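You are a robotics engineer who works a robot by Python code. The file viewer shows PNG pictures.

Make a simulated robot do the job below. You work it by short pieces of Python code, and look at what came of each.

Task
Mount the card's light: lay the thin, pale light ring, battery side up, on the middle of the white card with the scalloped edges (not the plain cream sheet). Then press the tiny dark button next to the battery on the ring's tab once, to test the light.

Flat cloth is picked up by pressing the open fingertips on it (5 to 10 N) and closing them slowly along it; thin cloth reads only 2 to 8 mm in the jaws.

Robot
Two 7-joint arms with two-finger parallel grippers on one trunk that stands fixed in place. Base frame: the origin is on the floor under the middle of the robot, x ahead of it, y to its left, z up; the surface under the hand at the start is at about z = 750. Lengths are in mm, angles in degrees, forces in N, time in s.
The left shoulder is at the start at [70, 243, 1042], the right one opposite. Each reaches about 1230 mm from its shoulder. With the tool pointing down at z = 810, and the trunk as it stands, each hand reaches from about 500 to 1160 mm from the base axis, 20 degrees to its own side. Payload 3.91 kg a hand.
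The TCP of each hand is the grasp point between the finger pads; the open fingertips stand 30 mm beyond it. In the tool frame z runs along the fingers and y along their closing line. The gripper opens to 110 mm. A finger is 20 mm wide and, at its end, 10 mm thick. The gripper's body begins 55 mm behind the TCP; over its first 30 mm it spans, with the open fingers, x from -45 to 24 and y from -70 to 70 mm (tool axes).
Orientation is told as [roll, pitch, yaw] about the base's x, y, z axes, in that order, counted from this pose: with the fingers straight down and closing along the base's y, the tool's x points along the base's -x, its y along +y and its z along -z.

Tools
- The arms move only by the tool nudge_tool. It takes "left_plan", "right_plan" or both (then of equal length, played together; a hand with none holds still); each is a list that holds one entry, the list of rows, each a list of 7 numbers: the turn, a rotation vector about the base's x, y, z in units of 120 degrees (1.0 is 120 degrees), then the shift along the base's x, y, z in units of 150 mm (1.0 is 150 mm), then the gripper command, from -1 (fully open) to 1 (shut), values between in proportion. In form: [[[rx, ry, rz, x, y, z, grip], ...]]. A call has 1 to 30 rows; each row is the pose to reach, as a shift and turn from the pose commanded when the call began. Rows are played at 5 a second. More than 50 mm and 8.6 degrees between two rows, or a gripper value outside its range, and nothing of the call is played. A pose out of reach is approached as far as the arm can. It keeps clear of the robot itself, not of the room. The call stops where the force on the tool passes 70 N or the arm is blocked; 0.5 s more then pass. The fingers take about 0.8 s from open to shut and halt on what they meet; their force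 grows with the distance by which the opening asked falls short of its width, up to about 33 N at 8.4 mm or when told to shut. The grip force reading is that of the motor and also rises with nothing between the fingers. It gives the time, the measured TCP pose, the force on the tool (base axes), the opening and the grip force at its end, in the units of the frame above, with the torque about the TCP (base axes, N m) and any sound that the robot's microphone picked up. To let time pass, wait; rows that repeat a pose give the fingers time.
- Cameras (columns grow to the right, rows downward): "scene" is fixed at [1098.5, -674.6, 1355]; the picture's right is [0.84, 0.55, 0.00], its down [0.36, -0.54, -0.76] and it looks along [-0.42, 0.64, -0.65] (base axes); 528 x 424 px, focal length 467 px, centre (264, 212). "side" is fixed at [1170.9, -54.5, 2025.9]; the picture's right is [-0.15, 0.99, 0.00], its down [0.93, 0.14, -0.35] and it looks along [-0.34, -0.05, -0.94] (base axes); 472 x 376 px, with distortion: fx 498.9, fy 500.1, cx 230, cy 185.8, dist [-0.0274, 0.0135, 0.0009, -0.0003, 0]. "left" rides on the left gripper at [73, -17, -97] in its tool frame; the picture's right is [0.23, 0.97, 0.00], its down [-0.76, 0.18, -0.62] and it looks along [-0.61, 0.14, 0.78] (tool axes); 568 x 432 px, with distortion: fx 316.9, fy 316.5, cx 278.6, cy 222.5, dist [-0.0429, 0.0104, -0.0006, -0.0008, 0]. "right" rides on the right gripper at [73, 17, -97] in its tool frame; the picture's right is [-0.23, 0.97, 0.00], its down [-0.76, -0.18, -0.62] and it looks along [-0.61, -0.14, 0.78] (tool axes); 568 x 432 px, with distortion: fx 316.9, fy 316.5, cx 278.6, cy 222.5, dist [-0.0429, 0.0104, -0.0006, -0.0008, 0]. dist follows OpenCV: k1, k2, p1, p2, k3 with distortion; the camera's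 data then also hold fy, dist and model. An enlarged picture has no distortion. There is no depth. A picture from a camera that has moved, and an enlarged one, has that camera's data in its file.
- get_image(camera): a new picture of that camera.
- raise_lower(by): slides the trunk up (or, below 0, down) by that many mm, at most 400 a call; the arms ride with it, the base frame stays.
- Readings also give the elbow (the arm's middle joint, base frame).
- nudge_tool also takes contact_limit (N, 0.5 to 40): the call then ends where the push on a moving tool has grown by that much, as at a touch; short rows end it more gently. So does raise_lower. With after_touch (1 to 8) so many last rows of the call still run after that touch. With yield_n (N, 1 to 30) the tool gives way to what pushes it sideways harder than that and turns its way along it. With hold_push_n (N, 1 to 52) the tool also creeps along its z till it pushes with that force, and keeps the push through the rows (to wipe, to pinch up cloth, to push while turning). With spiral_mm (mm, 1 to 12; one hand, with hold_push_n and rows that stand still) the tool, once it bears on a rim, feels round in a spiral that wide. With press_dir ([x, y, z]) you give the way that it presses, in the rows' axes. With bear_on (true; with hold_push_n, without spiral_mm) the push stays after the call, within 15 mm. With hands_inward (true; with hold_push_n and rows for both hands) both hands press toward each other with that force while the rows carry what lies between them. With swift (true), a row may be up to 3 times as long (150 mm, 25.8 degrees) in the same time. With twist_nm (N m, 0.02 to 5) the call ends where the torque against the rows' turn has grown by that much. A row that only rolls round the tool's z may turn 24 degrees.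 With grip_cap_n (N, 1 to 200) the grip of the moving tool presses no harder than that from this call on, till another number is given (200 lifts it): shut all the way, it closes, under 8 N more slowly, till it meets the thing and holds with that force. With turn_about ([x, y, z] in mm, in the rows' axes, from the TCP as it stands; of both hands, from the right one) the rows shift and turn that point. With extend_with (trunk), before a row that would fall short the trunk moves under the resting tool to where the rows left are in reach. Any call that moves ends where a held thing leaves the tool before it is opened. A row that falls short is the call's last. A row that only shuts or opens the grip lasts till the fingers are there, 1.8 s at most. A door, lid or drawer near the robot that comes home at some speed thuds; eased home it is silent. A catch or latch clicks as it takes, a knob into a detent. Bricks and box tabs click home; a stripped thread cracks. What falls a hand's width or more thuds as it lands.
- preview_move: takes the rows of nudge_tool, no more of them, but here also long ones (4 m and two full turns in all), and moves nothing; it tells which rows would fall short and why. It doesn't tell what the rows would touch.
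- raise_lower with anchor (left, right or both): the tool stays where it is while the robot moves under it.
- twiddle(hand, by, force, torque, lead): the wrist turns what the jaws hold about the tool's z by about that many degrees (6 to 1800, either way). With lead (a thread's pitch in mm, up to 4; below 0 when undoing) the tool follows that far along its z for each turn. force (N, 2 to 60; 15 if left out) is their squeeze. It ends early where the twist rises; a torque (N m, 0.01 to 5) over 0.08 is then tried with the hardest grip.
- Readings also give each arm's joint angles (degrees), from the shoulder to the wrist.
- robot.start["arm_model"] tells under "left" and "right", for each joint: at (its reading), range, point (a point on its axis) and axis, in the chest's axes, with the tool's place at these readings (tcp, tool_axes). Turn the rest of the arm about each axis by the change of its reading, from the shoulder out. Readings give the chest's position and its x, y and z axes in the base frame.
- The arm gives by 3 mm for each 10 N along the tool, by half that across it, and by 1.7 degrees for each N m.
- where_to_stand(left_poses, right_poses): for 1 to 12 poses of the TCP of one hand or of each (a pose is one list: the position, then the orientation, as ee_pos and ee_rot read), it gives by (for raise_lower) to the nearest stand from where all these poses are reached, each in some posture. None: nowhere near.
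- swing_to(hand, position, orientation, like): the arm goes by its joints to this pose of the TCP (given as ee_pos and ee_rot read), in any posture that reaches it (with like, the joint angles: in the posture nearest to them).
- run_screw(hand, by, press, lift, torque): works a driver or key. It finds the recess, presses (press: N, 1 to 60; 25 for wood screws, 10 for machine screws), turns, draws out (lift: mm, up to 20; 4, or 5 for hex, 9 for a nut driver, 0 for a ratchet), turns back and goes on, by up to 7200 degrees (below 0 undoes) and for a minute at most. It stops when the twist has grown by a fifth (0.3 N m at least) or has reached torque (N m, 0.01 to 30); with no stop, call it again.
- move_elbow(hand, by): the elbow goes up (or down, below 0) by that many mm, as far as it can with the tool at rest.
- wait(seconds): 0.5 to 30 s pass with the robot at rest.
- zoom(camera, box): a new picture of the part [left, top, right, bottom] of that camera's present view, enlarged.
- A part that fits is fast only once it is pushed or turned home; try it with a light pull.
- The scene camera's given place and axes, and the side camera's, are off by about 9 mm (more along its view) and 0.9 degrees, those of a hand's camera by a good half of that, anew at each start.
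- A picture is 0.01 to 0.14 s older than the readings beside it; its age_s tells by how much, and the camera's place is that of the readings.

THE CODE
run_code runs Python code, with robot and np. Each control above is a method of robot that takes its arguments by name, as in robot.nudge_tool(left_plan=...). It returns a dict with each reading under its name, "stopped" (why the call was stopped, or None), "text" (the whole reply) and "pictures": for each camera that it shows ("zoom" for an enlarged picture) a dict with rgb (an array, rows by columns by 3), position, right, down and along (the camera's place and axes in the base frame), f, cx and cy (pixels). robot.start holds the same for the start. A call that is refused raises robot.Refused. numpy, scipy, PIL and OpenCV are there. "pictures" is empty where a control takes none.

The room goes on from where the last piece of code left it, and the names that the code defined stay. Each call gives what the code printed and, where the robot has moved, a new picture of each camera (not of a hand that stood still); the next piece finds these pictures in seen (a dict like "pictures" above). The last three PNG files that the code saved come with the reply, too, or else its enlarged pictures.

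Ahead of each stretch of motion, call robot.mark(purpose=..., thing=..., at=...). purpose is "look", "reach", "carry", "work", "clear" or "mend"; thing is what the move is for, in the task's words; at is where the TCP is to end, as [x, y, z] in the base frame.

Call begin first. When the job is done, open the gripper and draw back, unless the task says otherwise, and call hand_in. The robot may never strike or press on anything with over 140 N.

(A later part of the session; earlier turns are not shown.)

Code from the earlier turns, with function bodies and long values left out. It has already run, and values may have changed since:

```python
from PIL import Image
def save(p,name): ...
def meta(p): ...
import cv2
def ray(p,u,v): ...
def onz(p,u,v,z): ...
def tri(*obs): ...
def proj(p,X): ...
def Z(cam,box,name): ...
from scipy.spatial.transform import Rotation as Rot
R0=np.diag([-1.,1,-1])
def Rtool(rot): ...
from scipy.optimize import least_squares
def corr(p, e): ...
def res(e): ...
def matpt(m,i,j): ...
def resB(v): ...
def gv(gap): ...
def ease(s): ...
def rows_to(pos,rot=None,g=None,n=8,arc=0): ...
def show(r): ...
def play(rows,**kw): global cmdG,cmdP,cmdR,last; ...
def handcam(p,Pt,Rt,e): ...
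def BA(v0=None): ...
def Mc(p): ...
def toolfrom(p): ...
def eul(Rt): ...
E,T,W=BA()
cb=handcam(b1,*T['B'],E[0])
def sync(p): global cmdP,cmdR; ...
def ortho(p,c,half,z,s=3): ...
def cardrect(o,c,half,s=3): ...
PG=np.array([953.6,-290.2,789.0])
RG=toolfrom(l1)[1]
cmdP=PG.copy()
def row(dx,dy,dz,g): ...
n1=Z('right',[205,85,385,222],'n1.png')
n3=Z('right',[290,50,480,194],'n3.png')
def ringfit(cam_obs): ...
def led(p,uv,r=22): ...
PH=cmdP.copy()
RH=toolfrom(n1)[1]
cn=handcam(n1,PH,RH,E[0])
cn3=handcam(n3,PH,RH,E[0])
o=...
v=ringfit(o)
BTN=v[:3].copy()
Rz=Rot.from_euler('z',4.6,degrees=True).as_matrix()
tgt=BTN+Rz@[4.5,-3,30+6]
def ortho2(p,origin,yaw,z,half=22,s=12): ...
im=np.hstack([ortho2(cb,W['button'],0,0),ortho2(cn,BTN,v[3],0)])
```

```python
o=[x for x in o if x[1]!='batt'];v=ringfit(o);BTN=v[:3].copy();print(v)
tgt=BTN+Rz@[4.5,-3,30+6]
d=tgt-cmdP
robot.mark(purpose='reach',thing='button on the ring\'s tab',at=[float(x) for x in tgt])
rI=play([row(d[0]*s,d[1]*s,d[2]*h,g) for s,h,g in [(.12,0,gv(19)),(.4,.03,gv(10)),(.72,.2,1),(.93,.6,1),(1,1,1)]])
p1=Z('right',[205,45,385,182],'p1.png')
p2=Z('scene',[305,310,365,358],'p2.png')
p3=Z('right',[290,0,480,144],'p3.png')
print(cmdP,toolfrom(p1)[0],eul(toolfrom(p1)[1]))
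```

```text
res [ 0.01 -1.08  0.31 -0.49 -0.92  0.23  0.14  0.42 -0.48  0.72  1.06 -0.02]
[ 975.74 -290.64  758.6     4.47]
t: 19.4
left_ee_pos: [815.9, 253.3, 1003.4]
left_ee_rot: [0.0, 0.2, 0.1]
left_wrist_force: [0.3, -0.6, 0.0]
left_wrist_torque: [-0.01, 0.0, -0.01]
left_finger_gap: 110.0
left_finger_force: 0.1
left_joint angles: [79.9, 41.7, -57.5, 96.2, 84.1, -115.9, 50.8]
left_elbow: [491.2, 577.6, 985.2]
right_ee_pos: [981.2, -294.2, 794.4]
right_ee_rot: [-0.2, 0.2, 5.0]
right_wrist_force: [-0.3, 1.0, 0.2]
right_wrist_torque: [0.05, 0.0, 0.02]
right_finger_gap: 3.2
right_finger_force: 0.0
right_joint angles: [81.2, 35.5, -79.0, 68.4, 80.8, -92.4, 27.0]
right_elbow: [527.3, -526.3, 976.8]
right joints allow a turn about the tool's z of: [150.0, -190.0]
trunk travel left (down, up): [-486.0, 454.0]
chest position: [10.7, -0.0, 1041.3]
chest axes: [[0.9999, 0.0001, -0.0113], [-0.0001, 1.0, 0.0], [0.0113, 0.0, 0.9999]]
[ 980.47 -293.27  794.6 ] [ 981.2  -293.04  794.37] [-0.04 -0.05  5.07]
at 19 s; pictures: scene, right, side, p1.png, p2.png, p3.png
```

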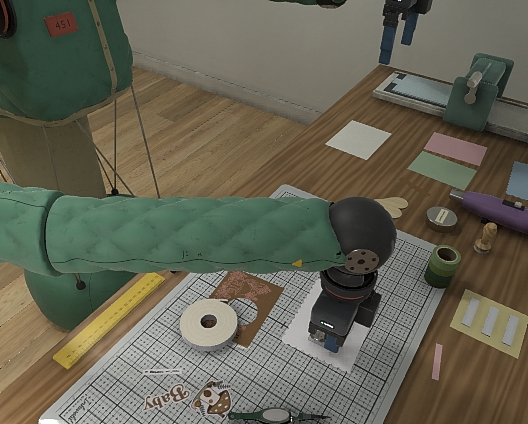

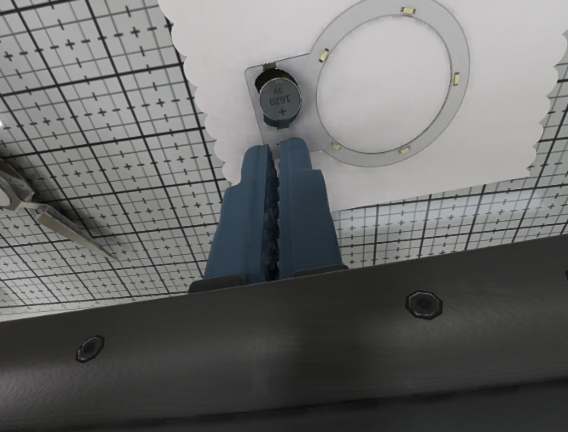

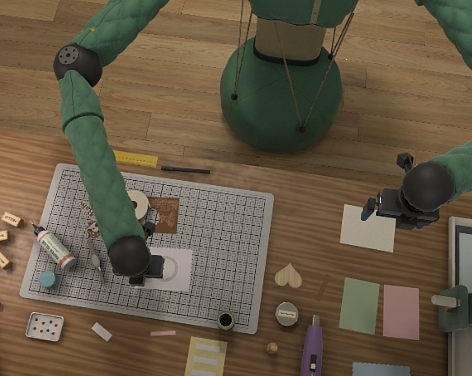

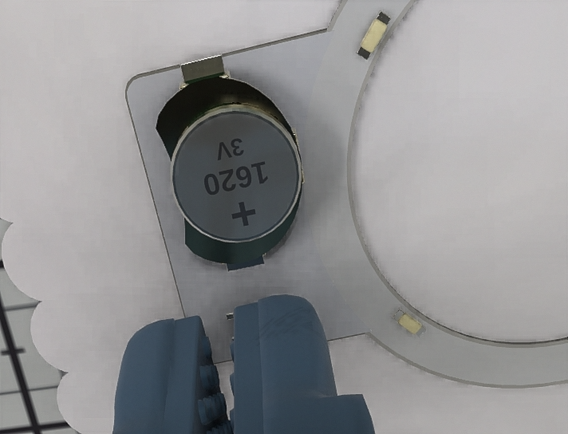

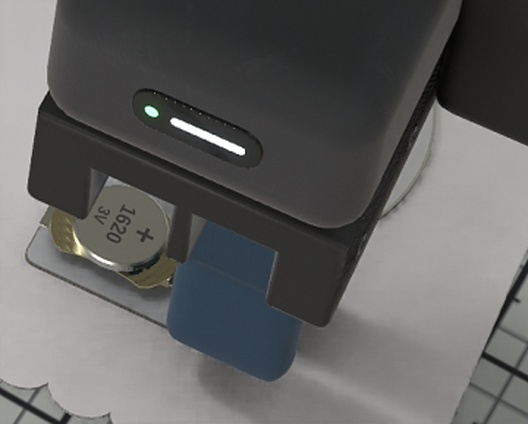

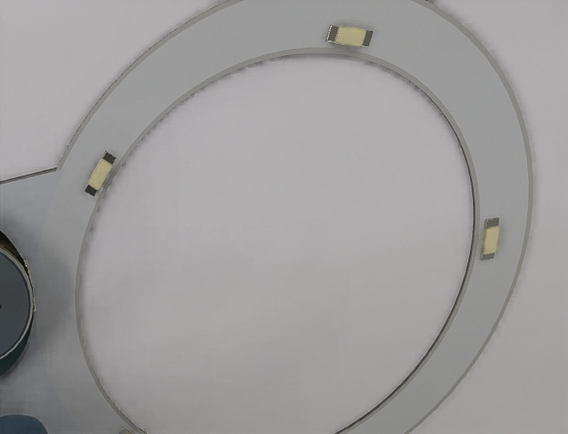

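```python
p1=Z('right',[205,45,385,182],'p1.png')
p4=Z('right',[310,60,480,189],'p4.png')
PI=cmdP.copy();RI=toolfrom(p1)[1]
cp=handcam(p1,PI,RI,E[0]);cp3=handcam(p3,PI,RI,E[0]);cp4=handcam(p4,PI,RI,E[0])
Rv=Rot.from_euler('z',v[3],degrees=True).as_matrix()
def guess(c,n): return proj(c,BTN+Rv@(W[n]-W['button']))[0]
o=[(cp,'tab2',(128.5,80)),(cp,'led5',led(p1,(375,35))),(cp,'led1',led(p1,(410,323))),(cp3,'led4',led(p3,(351,36))),(cp3,'led3',led(p3,(491,238))),(cp4,'led2',led(p4,guess(cp4,'led2')))]
v2=ringfit(o);print(v2,'in tool',RI.T@(v2[:3]-PI))
print('clip end in tool',RI.T@(onz(cp,246,268,v2[2]-1.3)-PI),'holder end',RI.T@(onz(cp,243,260,v2[2])-PI))
```

```text
res [ 0.05  0.96  1.17 -0.8  -1.29 -0.43 -0.53  0.38  0.92 -0.56 -0.49  0.41]
[ 976.31 -289.73  758.89    4.56] in tool [ 3.86  3.92 35.7 ]
clip end in tool [11.69  4.34 36.99] holder end [13.33  4.29 35.69]
at 19 s; pictures: p1.png, p4.png
```

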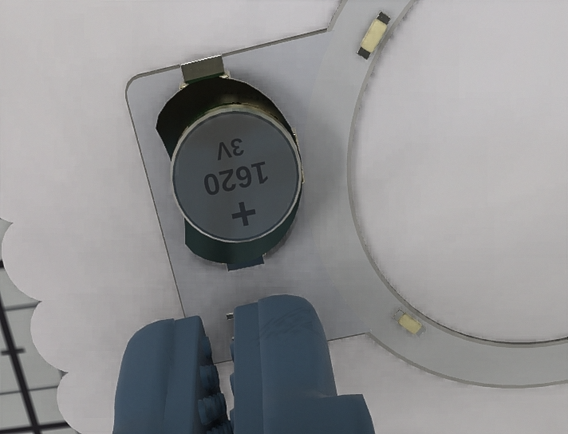

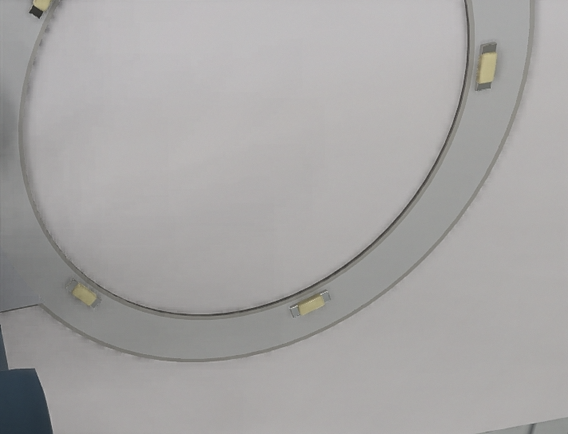

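```python
robot.mark(purpose='work',thing='button on the ring\'s tab',at=[float(x) for x in cmdP+[.6,.4,-7.3]])
rJ=play([row(.3,.2,-1.8,1),row(.6,.4,-3.8,1),row(.6,.4,-5.3,1),row(.6,.4,-6.5,1),row(.6,.4,-7.3,1)],contact_limit=12)
q1=Z('right',[205,0,485,213],'q1.png')
q2=Z('scene',[305,310,365,358],'q2.png')
q3=Z('side',[122,235,206,302],'q3.png')
```

```text
t: 20.5
left_ee_pos: [815.7, 253.4, 1003.5]
left_ee_rot: [0.0, 0.2, 0.1]
left_wrist_force: [1.1, 0.1, -0.1]
left_wrist_torque: [0.02, 0.02, 0.02]
left_finger_gap: 110.0
left_finger_force: 0.1
left_joint angles: [79.9, 41.7, -57.5, 96.2, 84.1, -115.9, 50.8]
left_elbow: [491.2, 577.6, 985.2]
right_ee_pos: [981.0, -292.6, 788.3]
right_ee_rot: [-0.1, 0.2, 5.1]
right_wrist_force: [-0.8, 0.1, 2.7]
right_wrist_torque: [0.0, 0.01, -0.01]
right_finger_gap: 0.0
right_finger_force: 25.5
right_joint angles: [80.8, 35.3, -79.0, 68.1, 80.6, -92.0, 26.8]
right_elbow: [526.9, -524.5, 975.9]
right joints allow a turn about the tool's z of: [150.0, -190.0]
trunk travel left (down, up): [-486.0, 454.0]
chest position: [10.3, 0.3, 1041.4]
chest axes: [[0.9999, 0.0, -0.011], [0.0, 1.0, -0.0003], [0.011, 0.0003, 0.9999]]
heard: click
at 21 s; pictures: scene, right, side, q1.png, q2.png, q3.png
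```

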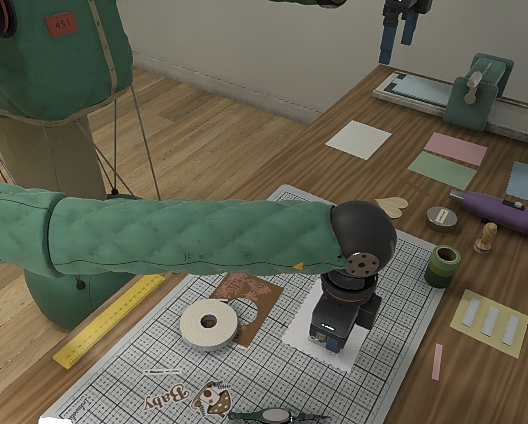

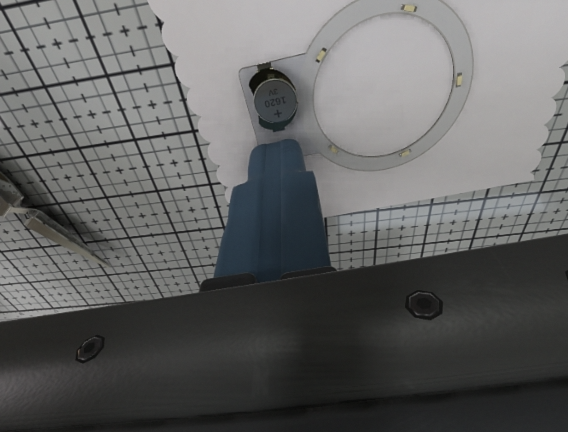

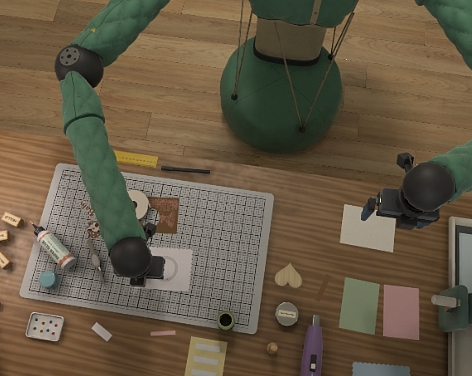

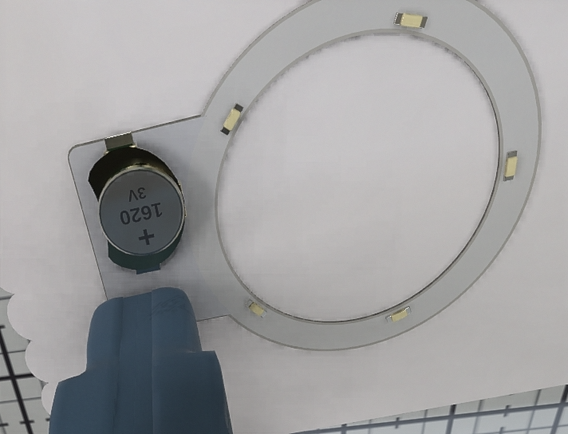

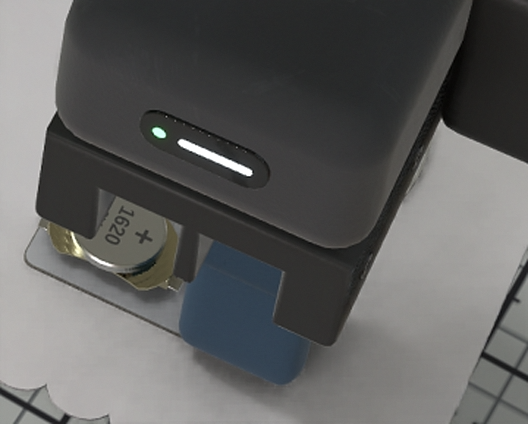

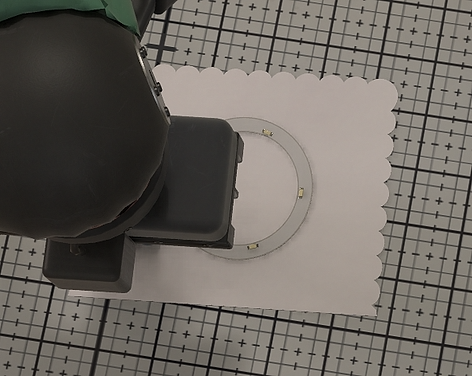

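```python
q4=Z('right',[205,45,385,182],'q4.png');q5=Z('right',[290,0,480,144],'q5.png');q6=Z('right',[310,60,480,189],'q6.png')
PJ=np.array(rJ['right_ee_pos']);RJ=toolfrom(q4)[1]
cq,cq5,cq6=[handcam(p,PJ,RJ,E[0]) for p in (q4,q5,q6)]
o2=[(c,n,led(p,guess(c,n),28)) for c,p,n in [(cq,q4,'led5'),(cq,q4,'led1'),(cq5,q5,'led4'),(cq5,q5,'led3'),(cq6,q6,'led2')]]
v3=ringfit(o2);print('button in tool',RJ.T@(v3[:3]-PJ))
def col(p,uv): u,v=int(uv[0]),int(uv[1]);return np.asarray(p['rgb'])[v-3:v+4,u-3:u+4].reshape(-1,3).mean(0)
print(col(p3,o[3][2]),col(p3,o[4][2]),col(p3,(300,200)));print(col(q5,o2[2][2]),col(q5,o2[3][2]),col(q5,(300,200)))
```

```text
res [ 1.21 -0.16 -1.31 -0.27 -1.    0.69  0.93 -1.03  0.08  0.69]
button in tool [ 5.06  2.53 30.57]
[170.98 163.8  127.45] [170.73 163.29 127.45] [175.41 173.76 174.8 ]
[185.55 177.63 139.06] [184.82 177.35 138.43] [189.41 186.55 187.71]
at 21 s; pictures: q4.png, q5.png, q6.png
```

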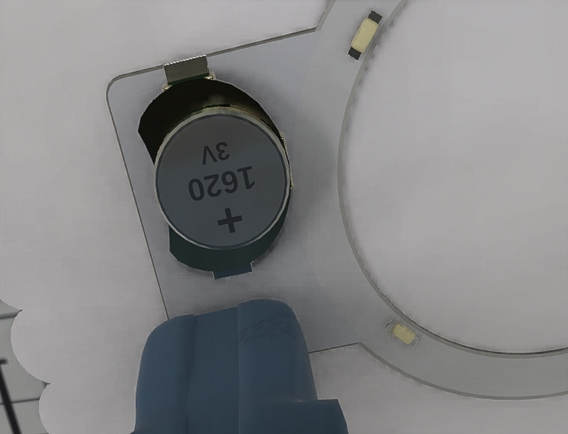

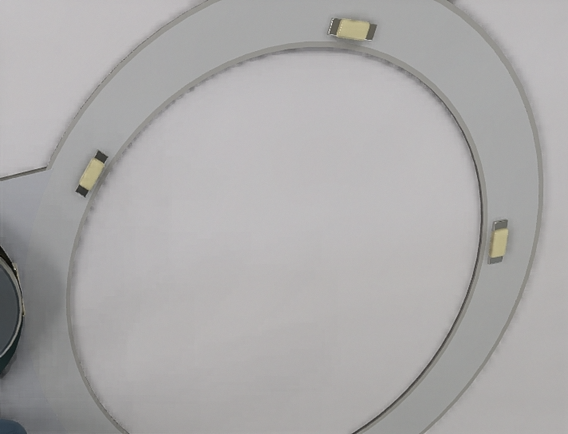

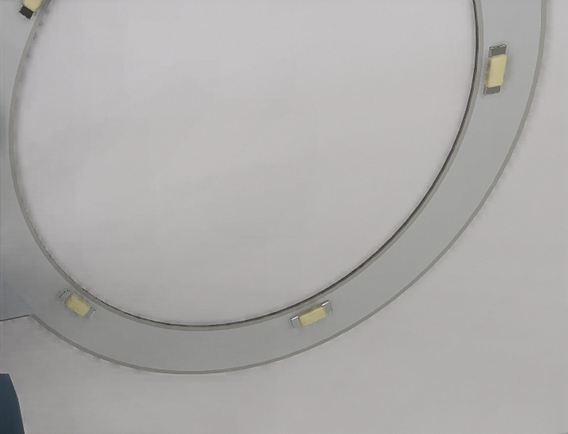

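```python
robot.mark(purpose='work',thing='button on the ring\'s tab',at=[float(x) for x in cmdP+[0,0,-1]])
rK=play([row(0,0,-.5,1),row(0,0,-1,1)])
q7=Z('right',[205,0,485,213],'q7.png')
```

```text
t: 21.0
left_ee_pos: [815.8, 253.5, 1003.3]
left_ee_rot: [0.0, 0.2, 0.1]
left_wrist_force: [0.0, 0.1, -0.5]
left_wrist_torque: [0.01, -0.01, 0.0]
left_finger_gap: 110.0
left_finger_force: 0.1
left_joint angles: [79.8, 41.7, -57.5, 96.1, 84.1, -115.9, 50.8]
left_elbow: [492.4, 577.3, 987.2]
right_ee_pos: [981.1, -292.7, 788.1]
right_ee_rot: [-0.1, 0.2, 5.1]
right_wrist_force: [-0.1, 0.0, 4.9]
right_wrist_torque: [-0.02, 0.01, 0.03]
right_finger_gap: 0.0
right_finger_force: 25.7
right_joint angles: [80.8, 35.2, -78.9, 68.0, 80.6, -92.0, 26.7]
right_elbow: [526.9, -524.5, 975.9]
right joints allow a turn about the tool's z of: [150.0, -190.0]
trunk travel left (down, up): [-486.0, 454.0]
chest position: [10.1, 0.4, 1041.4]
chest axes: [[0.9999, 0.0, -0.0108], [0.0, 1.0, -0.0003], [0.0108, 0.0003, 0.9999]]
at 21 s; pictures: scene, side, q7.png
```

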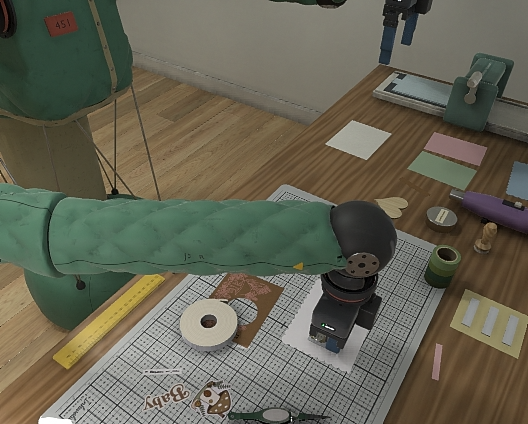

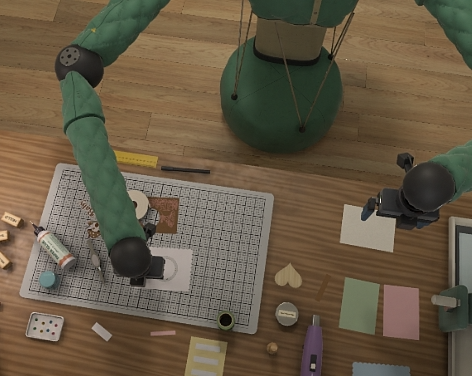

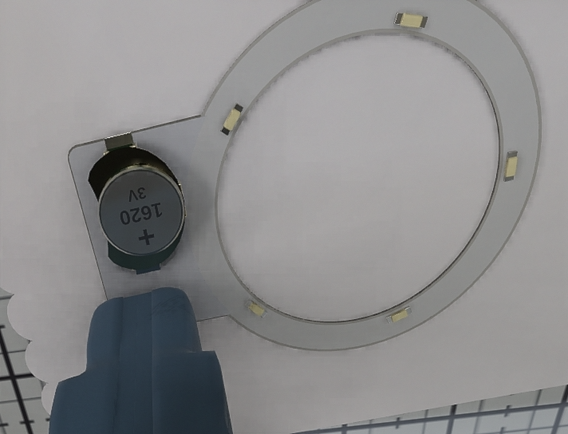

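```python
way=[(0,0,5,1),(0,0,18,1),(-6,-1,42,.7),(-22,-4,72,.2),(-50,-9,103,-.3),(-85,-15,130,-.75),(-122,-21,150,-1),(-152,-27,163,-1),(-170,-30,170,-1)]
robot.mark(purpose='clear',thing='button on the ring\'s tab',at=[float(x) for x in cmdP+way[-1][:3]])
rL=play([row(*w) for w in way])
w1=Z('side',[122,235,206,302],'w1.png')
w2=Z('scene',[265,270,395,380],'w2.png')
w3=Z('scene',[295,300,370,360],'w3.png')
```

```text
t: 23.3
left_ee_pos: [816.2, 251.8, 1003.7]
left_ee_rot: [0.0, 0.2, 0.1]
left_wrist_force: [0.5, 0.2, 1.2]
left_wrist_torque: [0.0, -0.03, 0.01]
left_finger_gap: 110.0
left_finger_force: 0.1
left_joint angles: [80.0, 41.6, -57.5, 95.9, 84.1, -116.0, 50.7]
left_elbow: [493.9, 580.7, 986.3]
right_ee_pos: [813.8, -323.3, 953.9]
right_ee_rot: [0.1, -0.1, 5.0]
right_wrist_force: [0.3, 0.1, 0.3]
right_wrist_torque: [0.03, 0.0, -0.02]
right_finger_gap: 109.9
right_finger_force: 0.1
right_joint angles: [87.1, 51.4, -73.7, 97.2, 89.6, -103.6, 40.4]
right_elbow: [434.7, -643.7, 1029.6]
right joints allow a turn about the tool's z of: [130.0, -210.0]
trunk travel left (down, up): [-486.0, 454.0]
chest position: [10.4, -1.1, 1038.5]
chest axes: [[0.9999, 0.0001, -0.0102], [-0.0001, 1.0, 0.0006], [0.0102, -0.0006, 0.9999]]
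at 23 s; pictures: scene, right, side, w1.png, w2.png, w3.png
```

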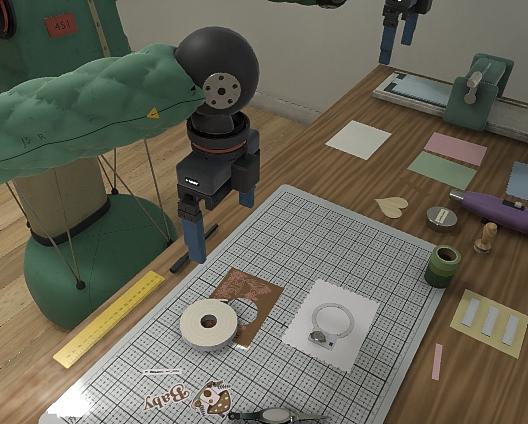

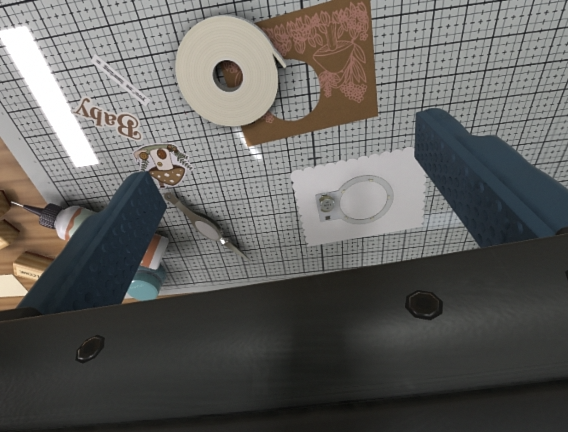

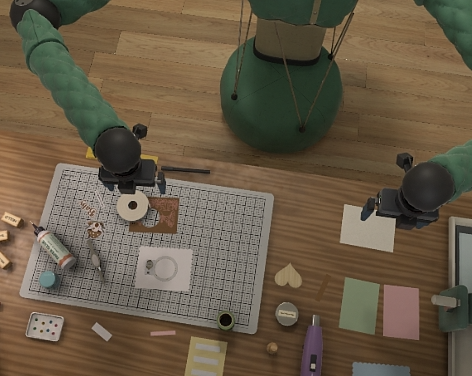

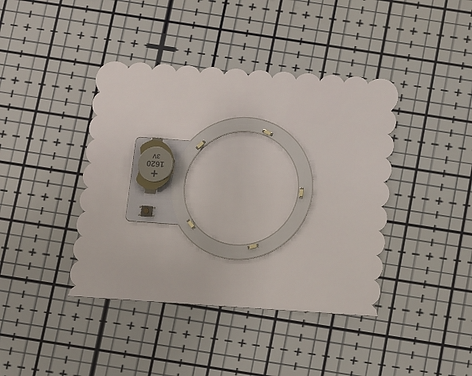

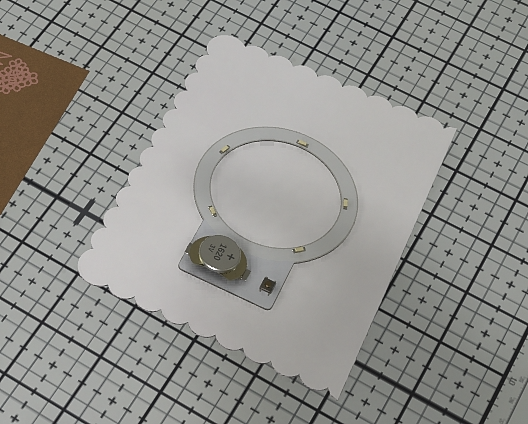

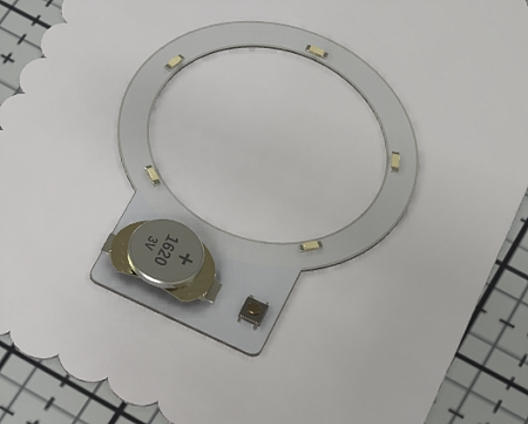

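Request:
hand_in()

```text
Handed in.
```

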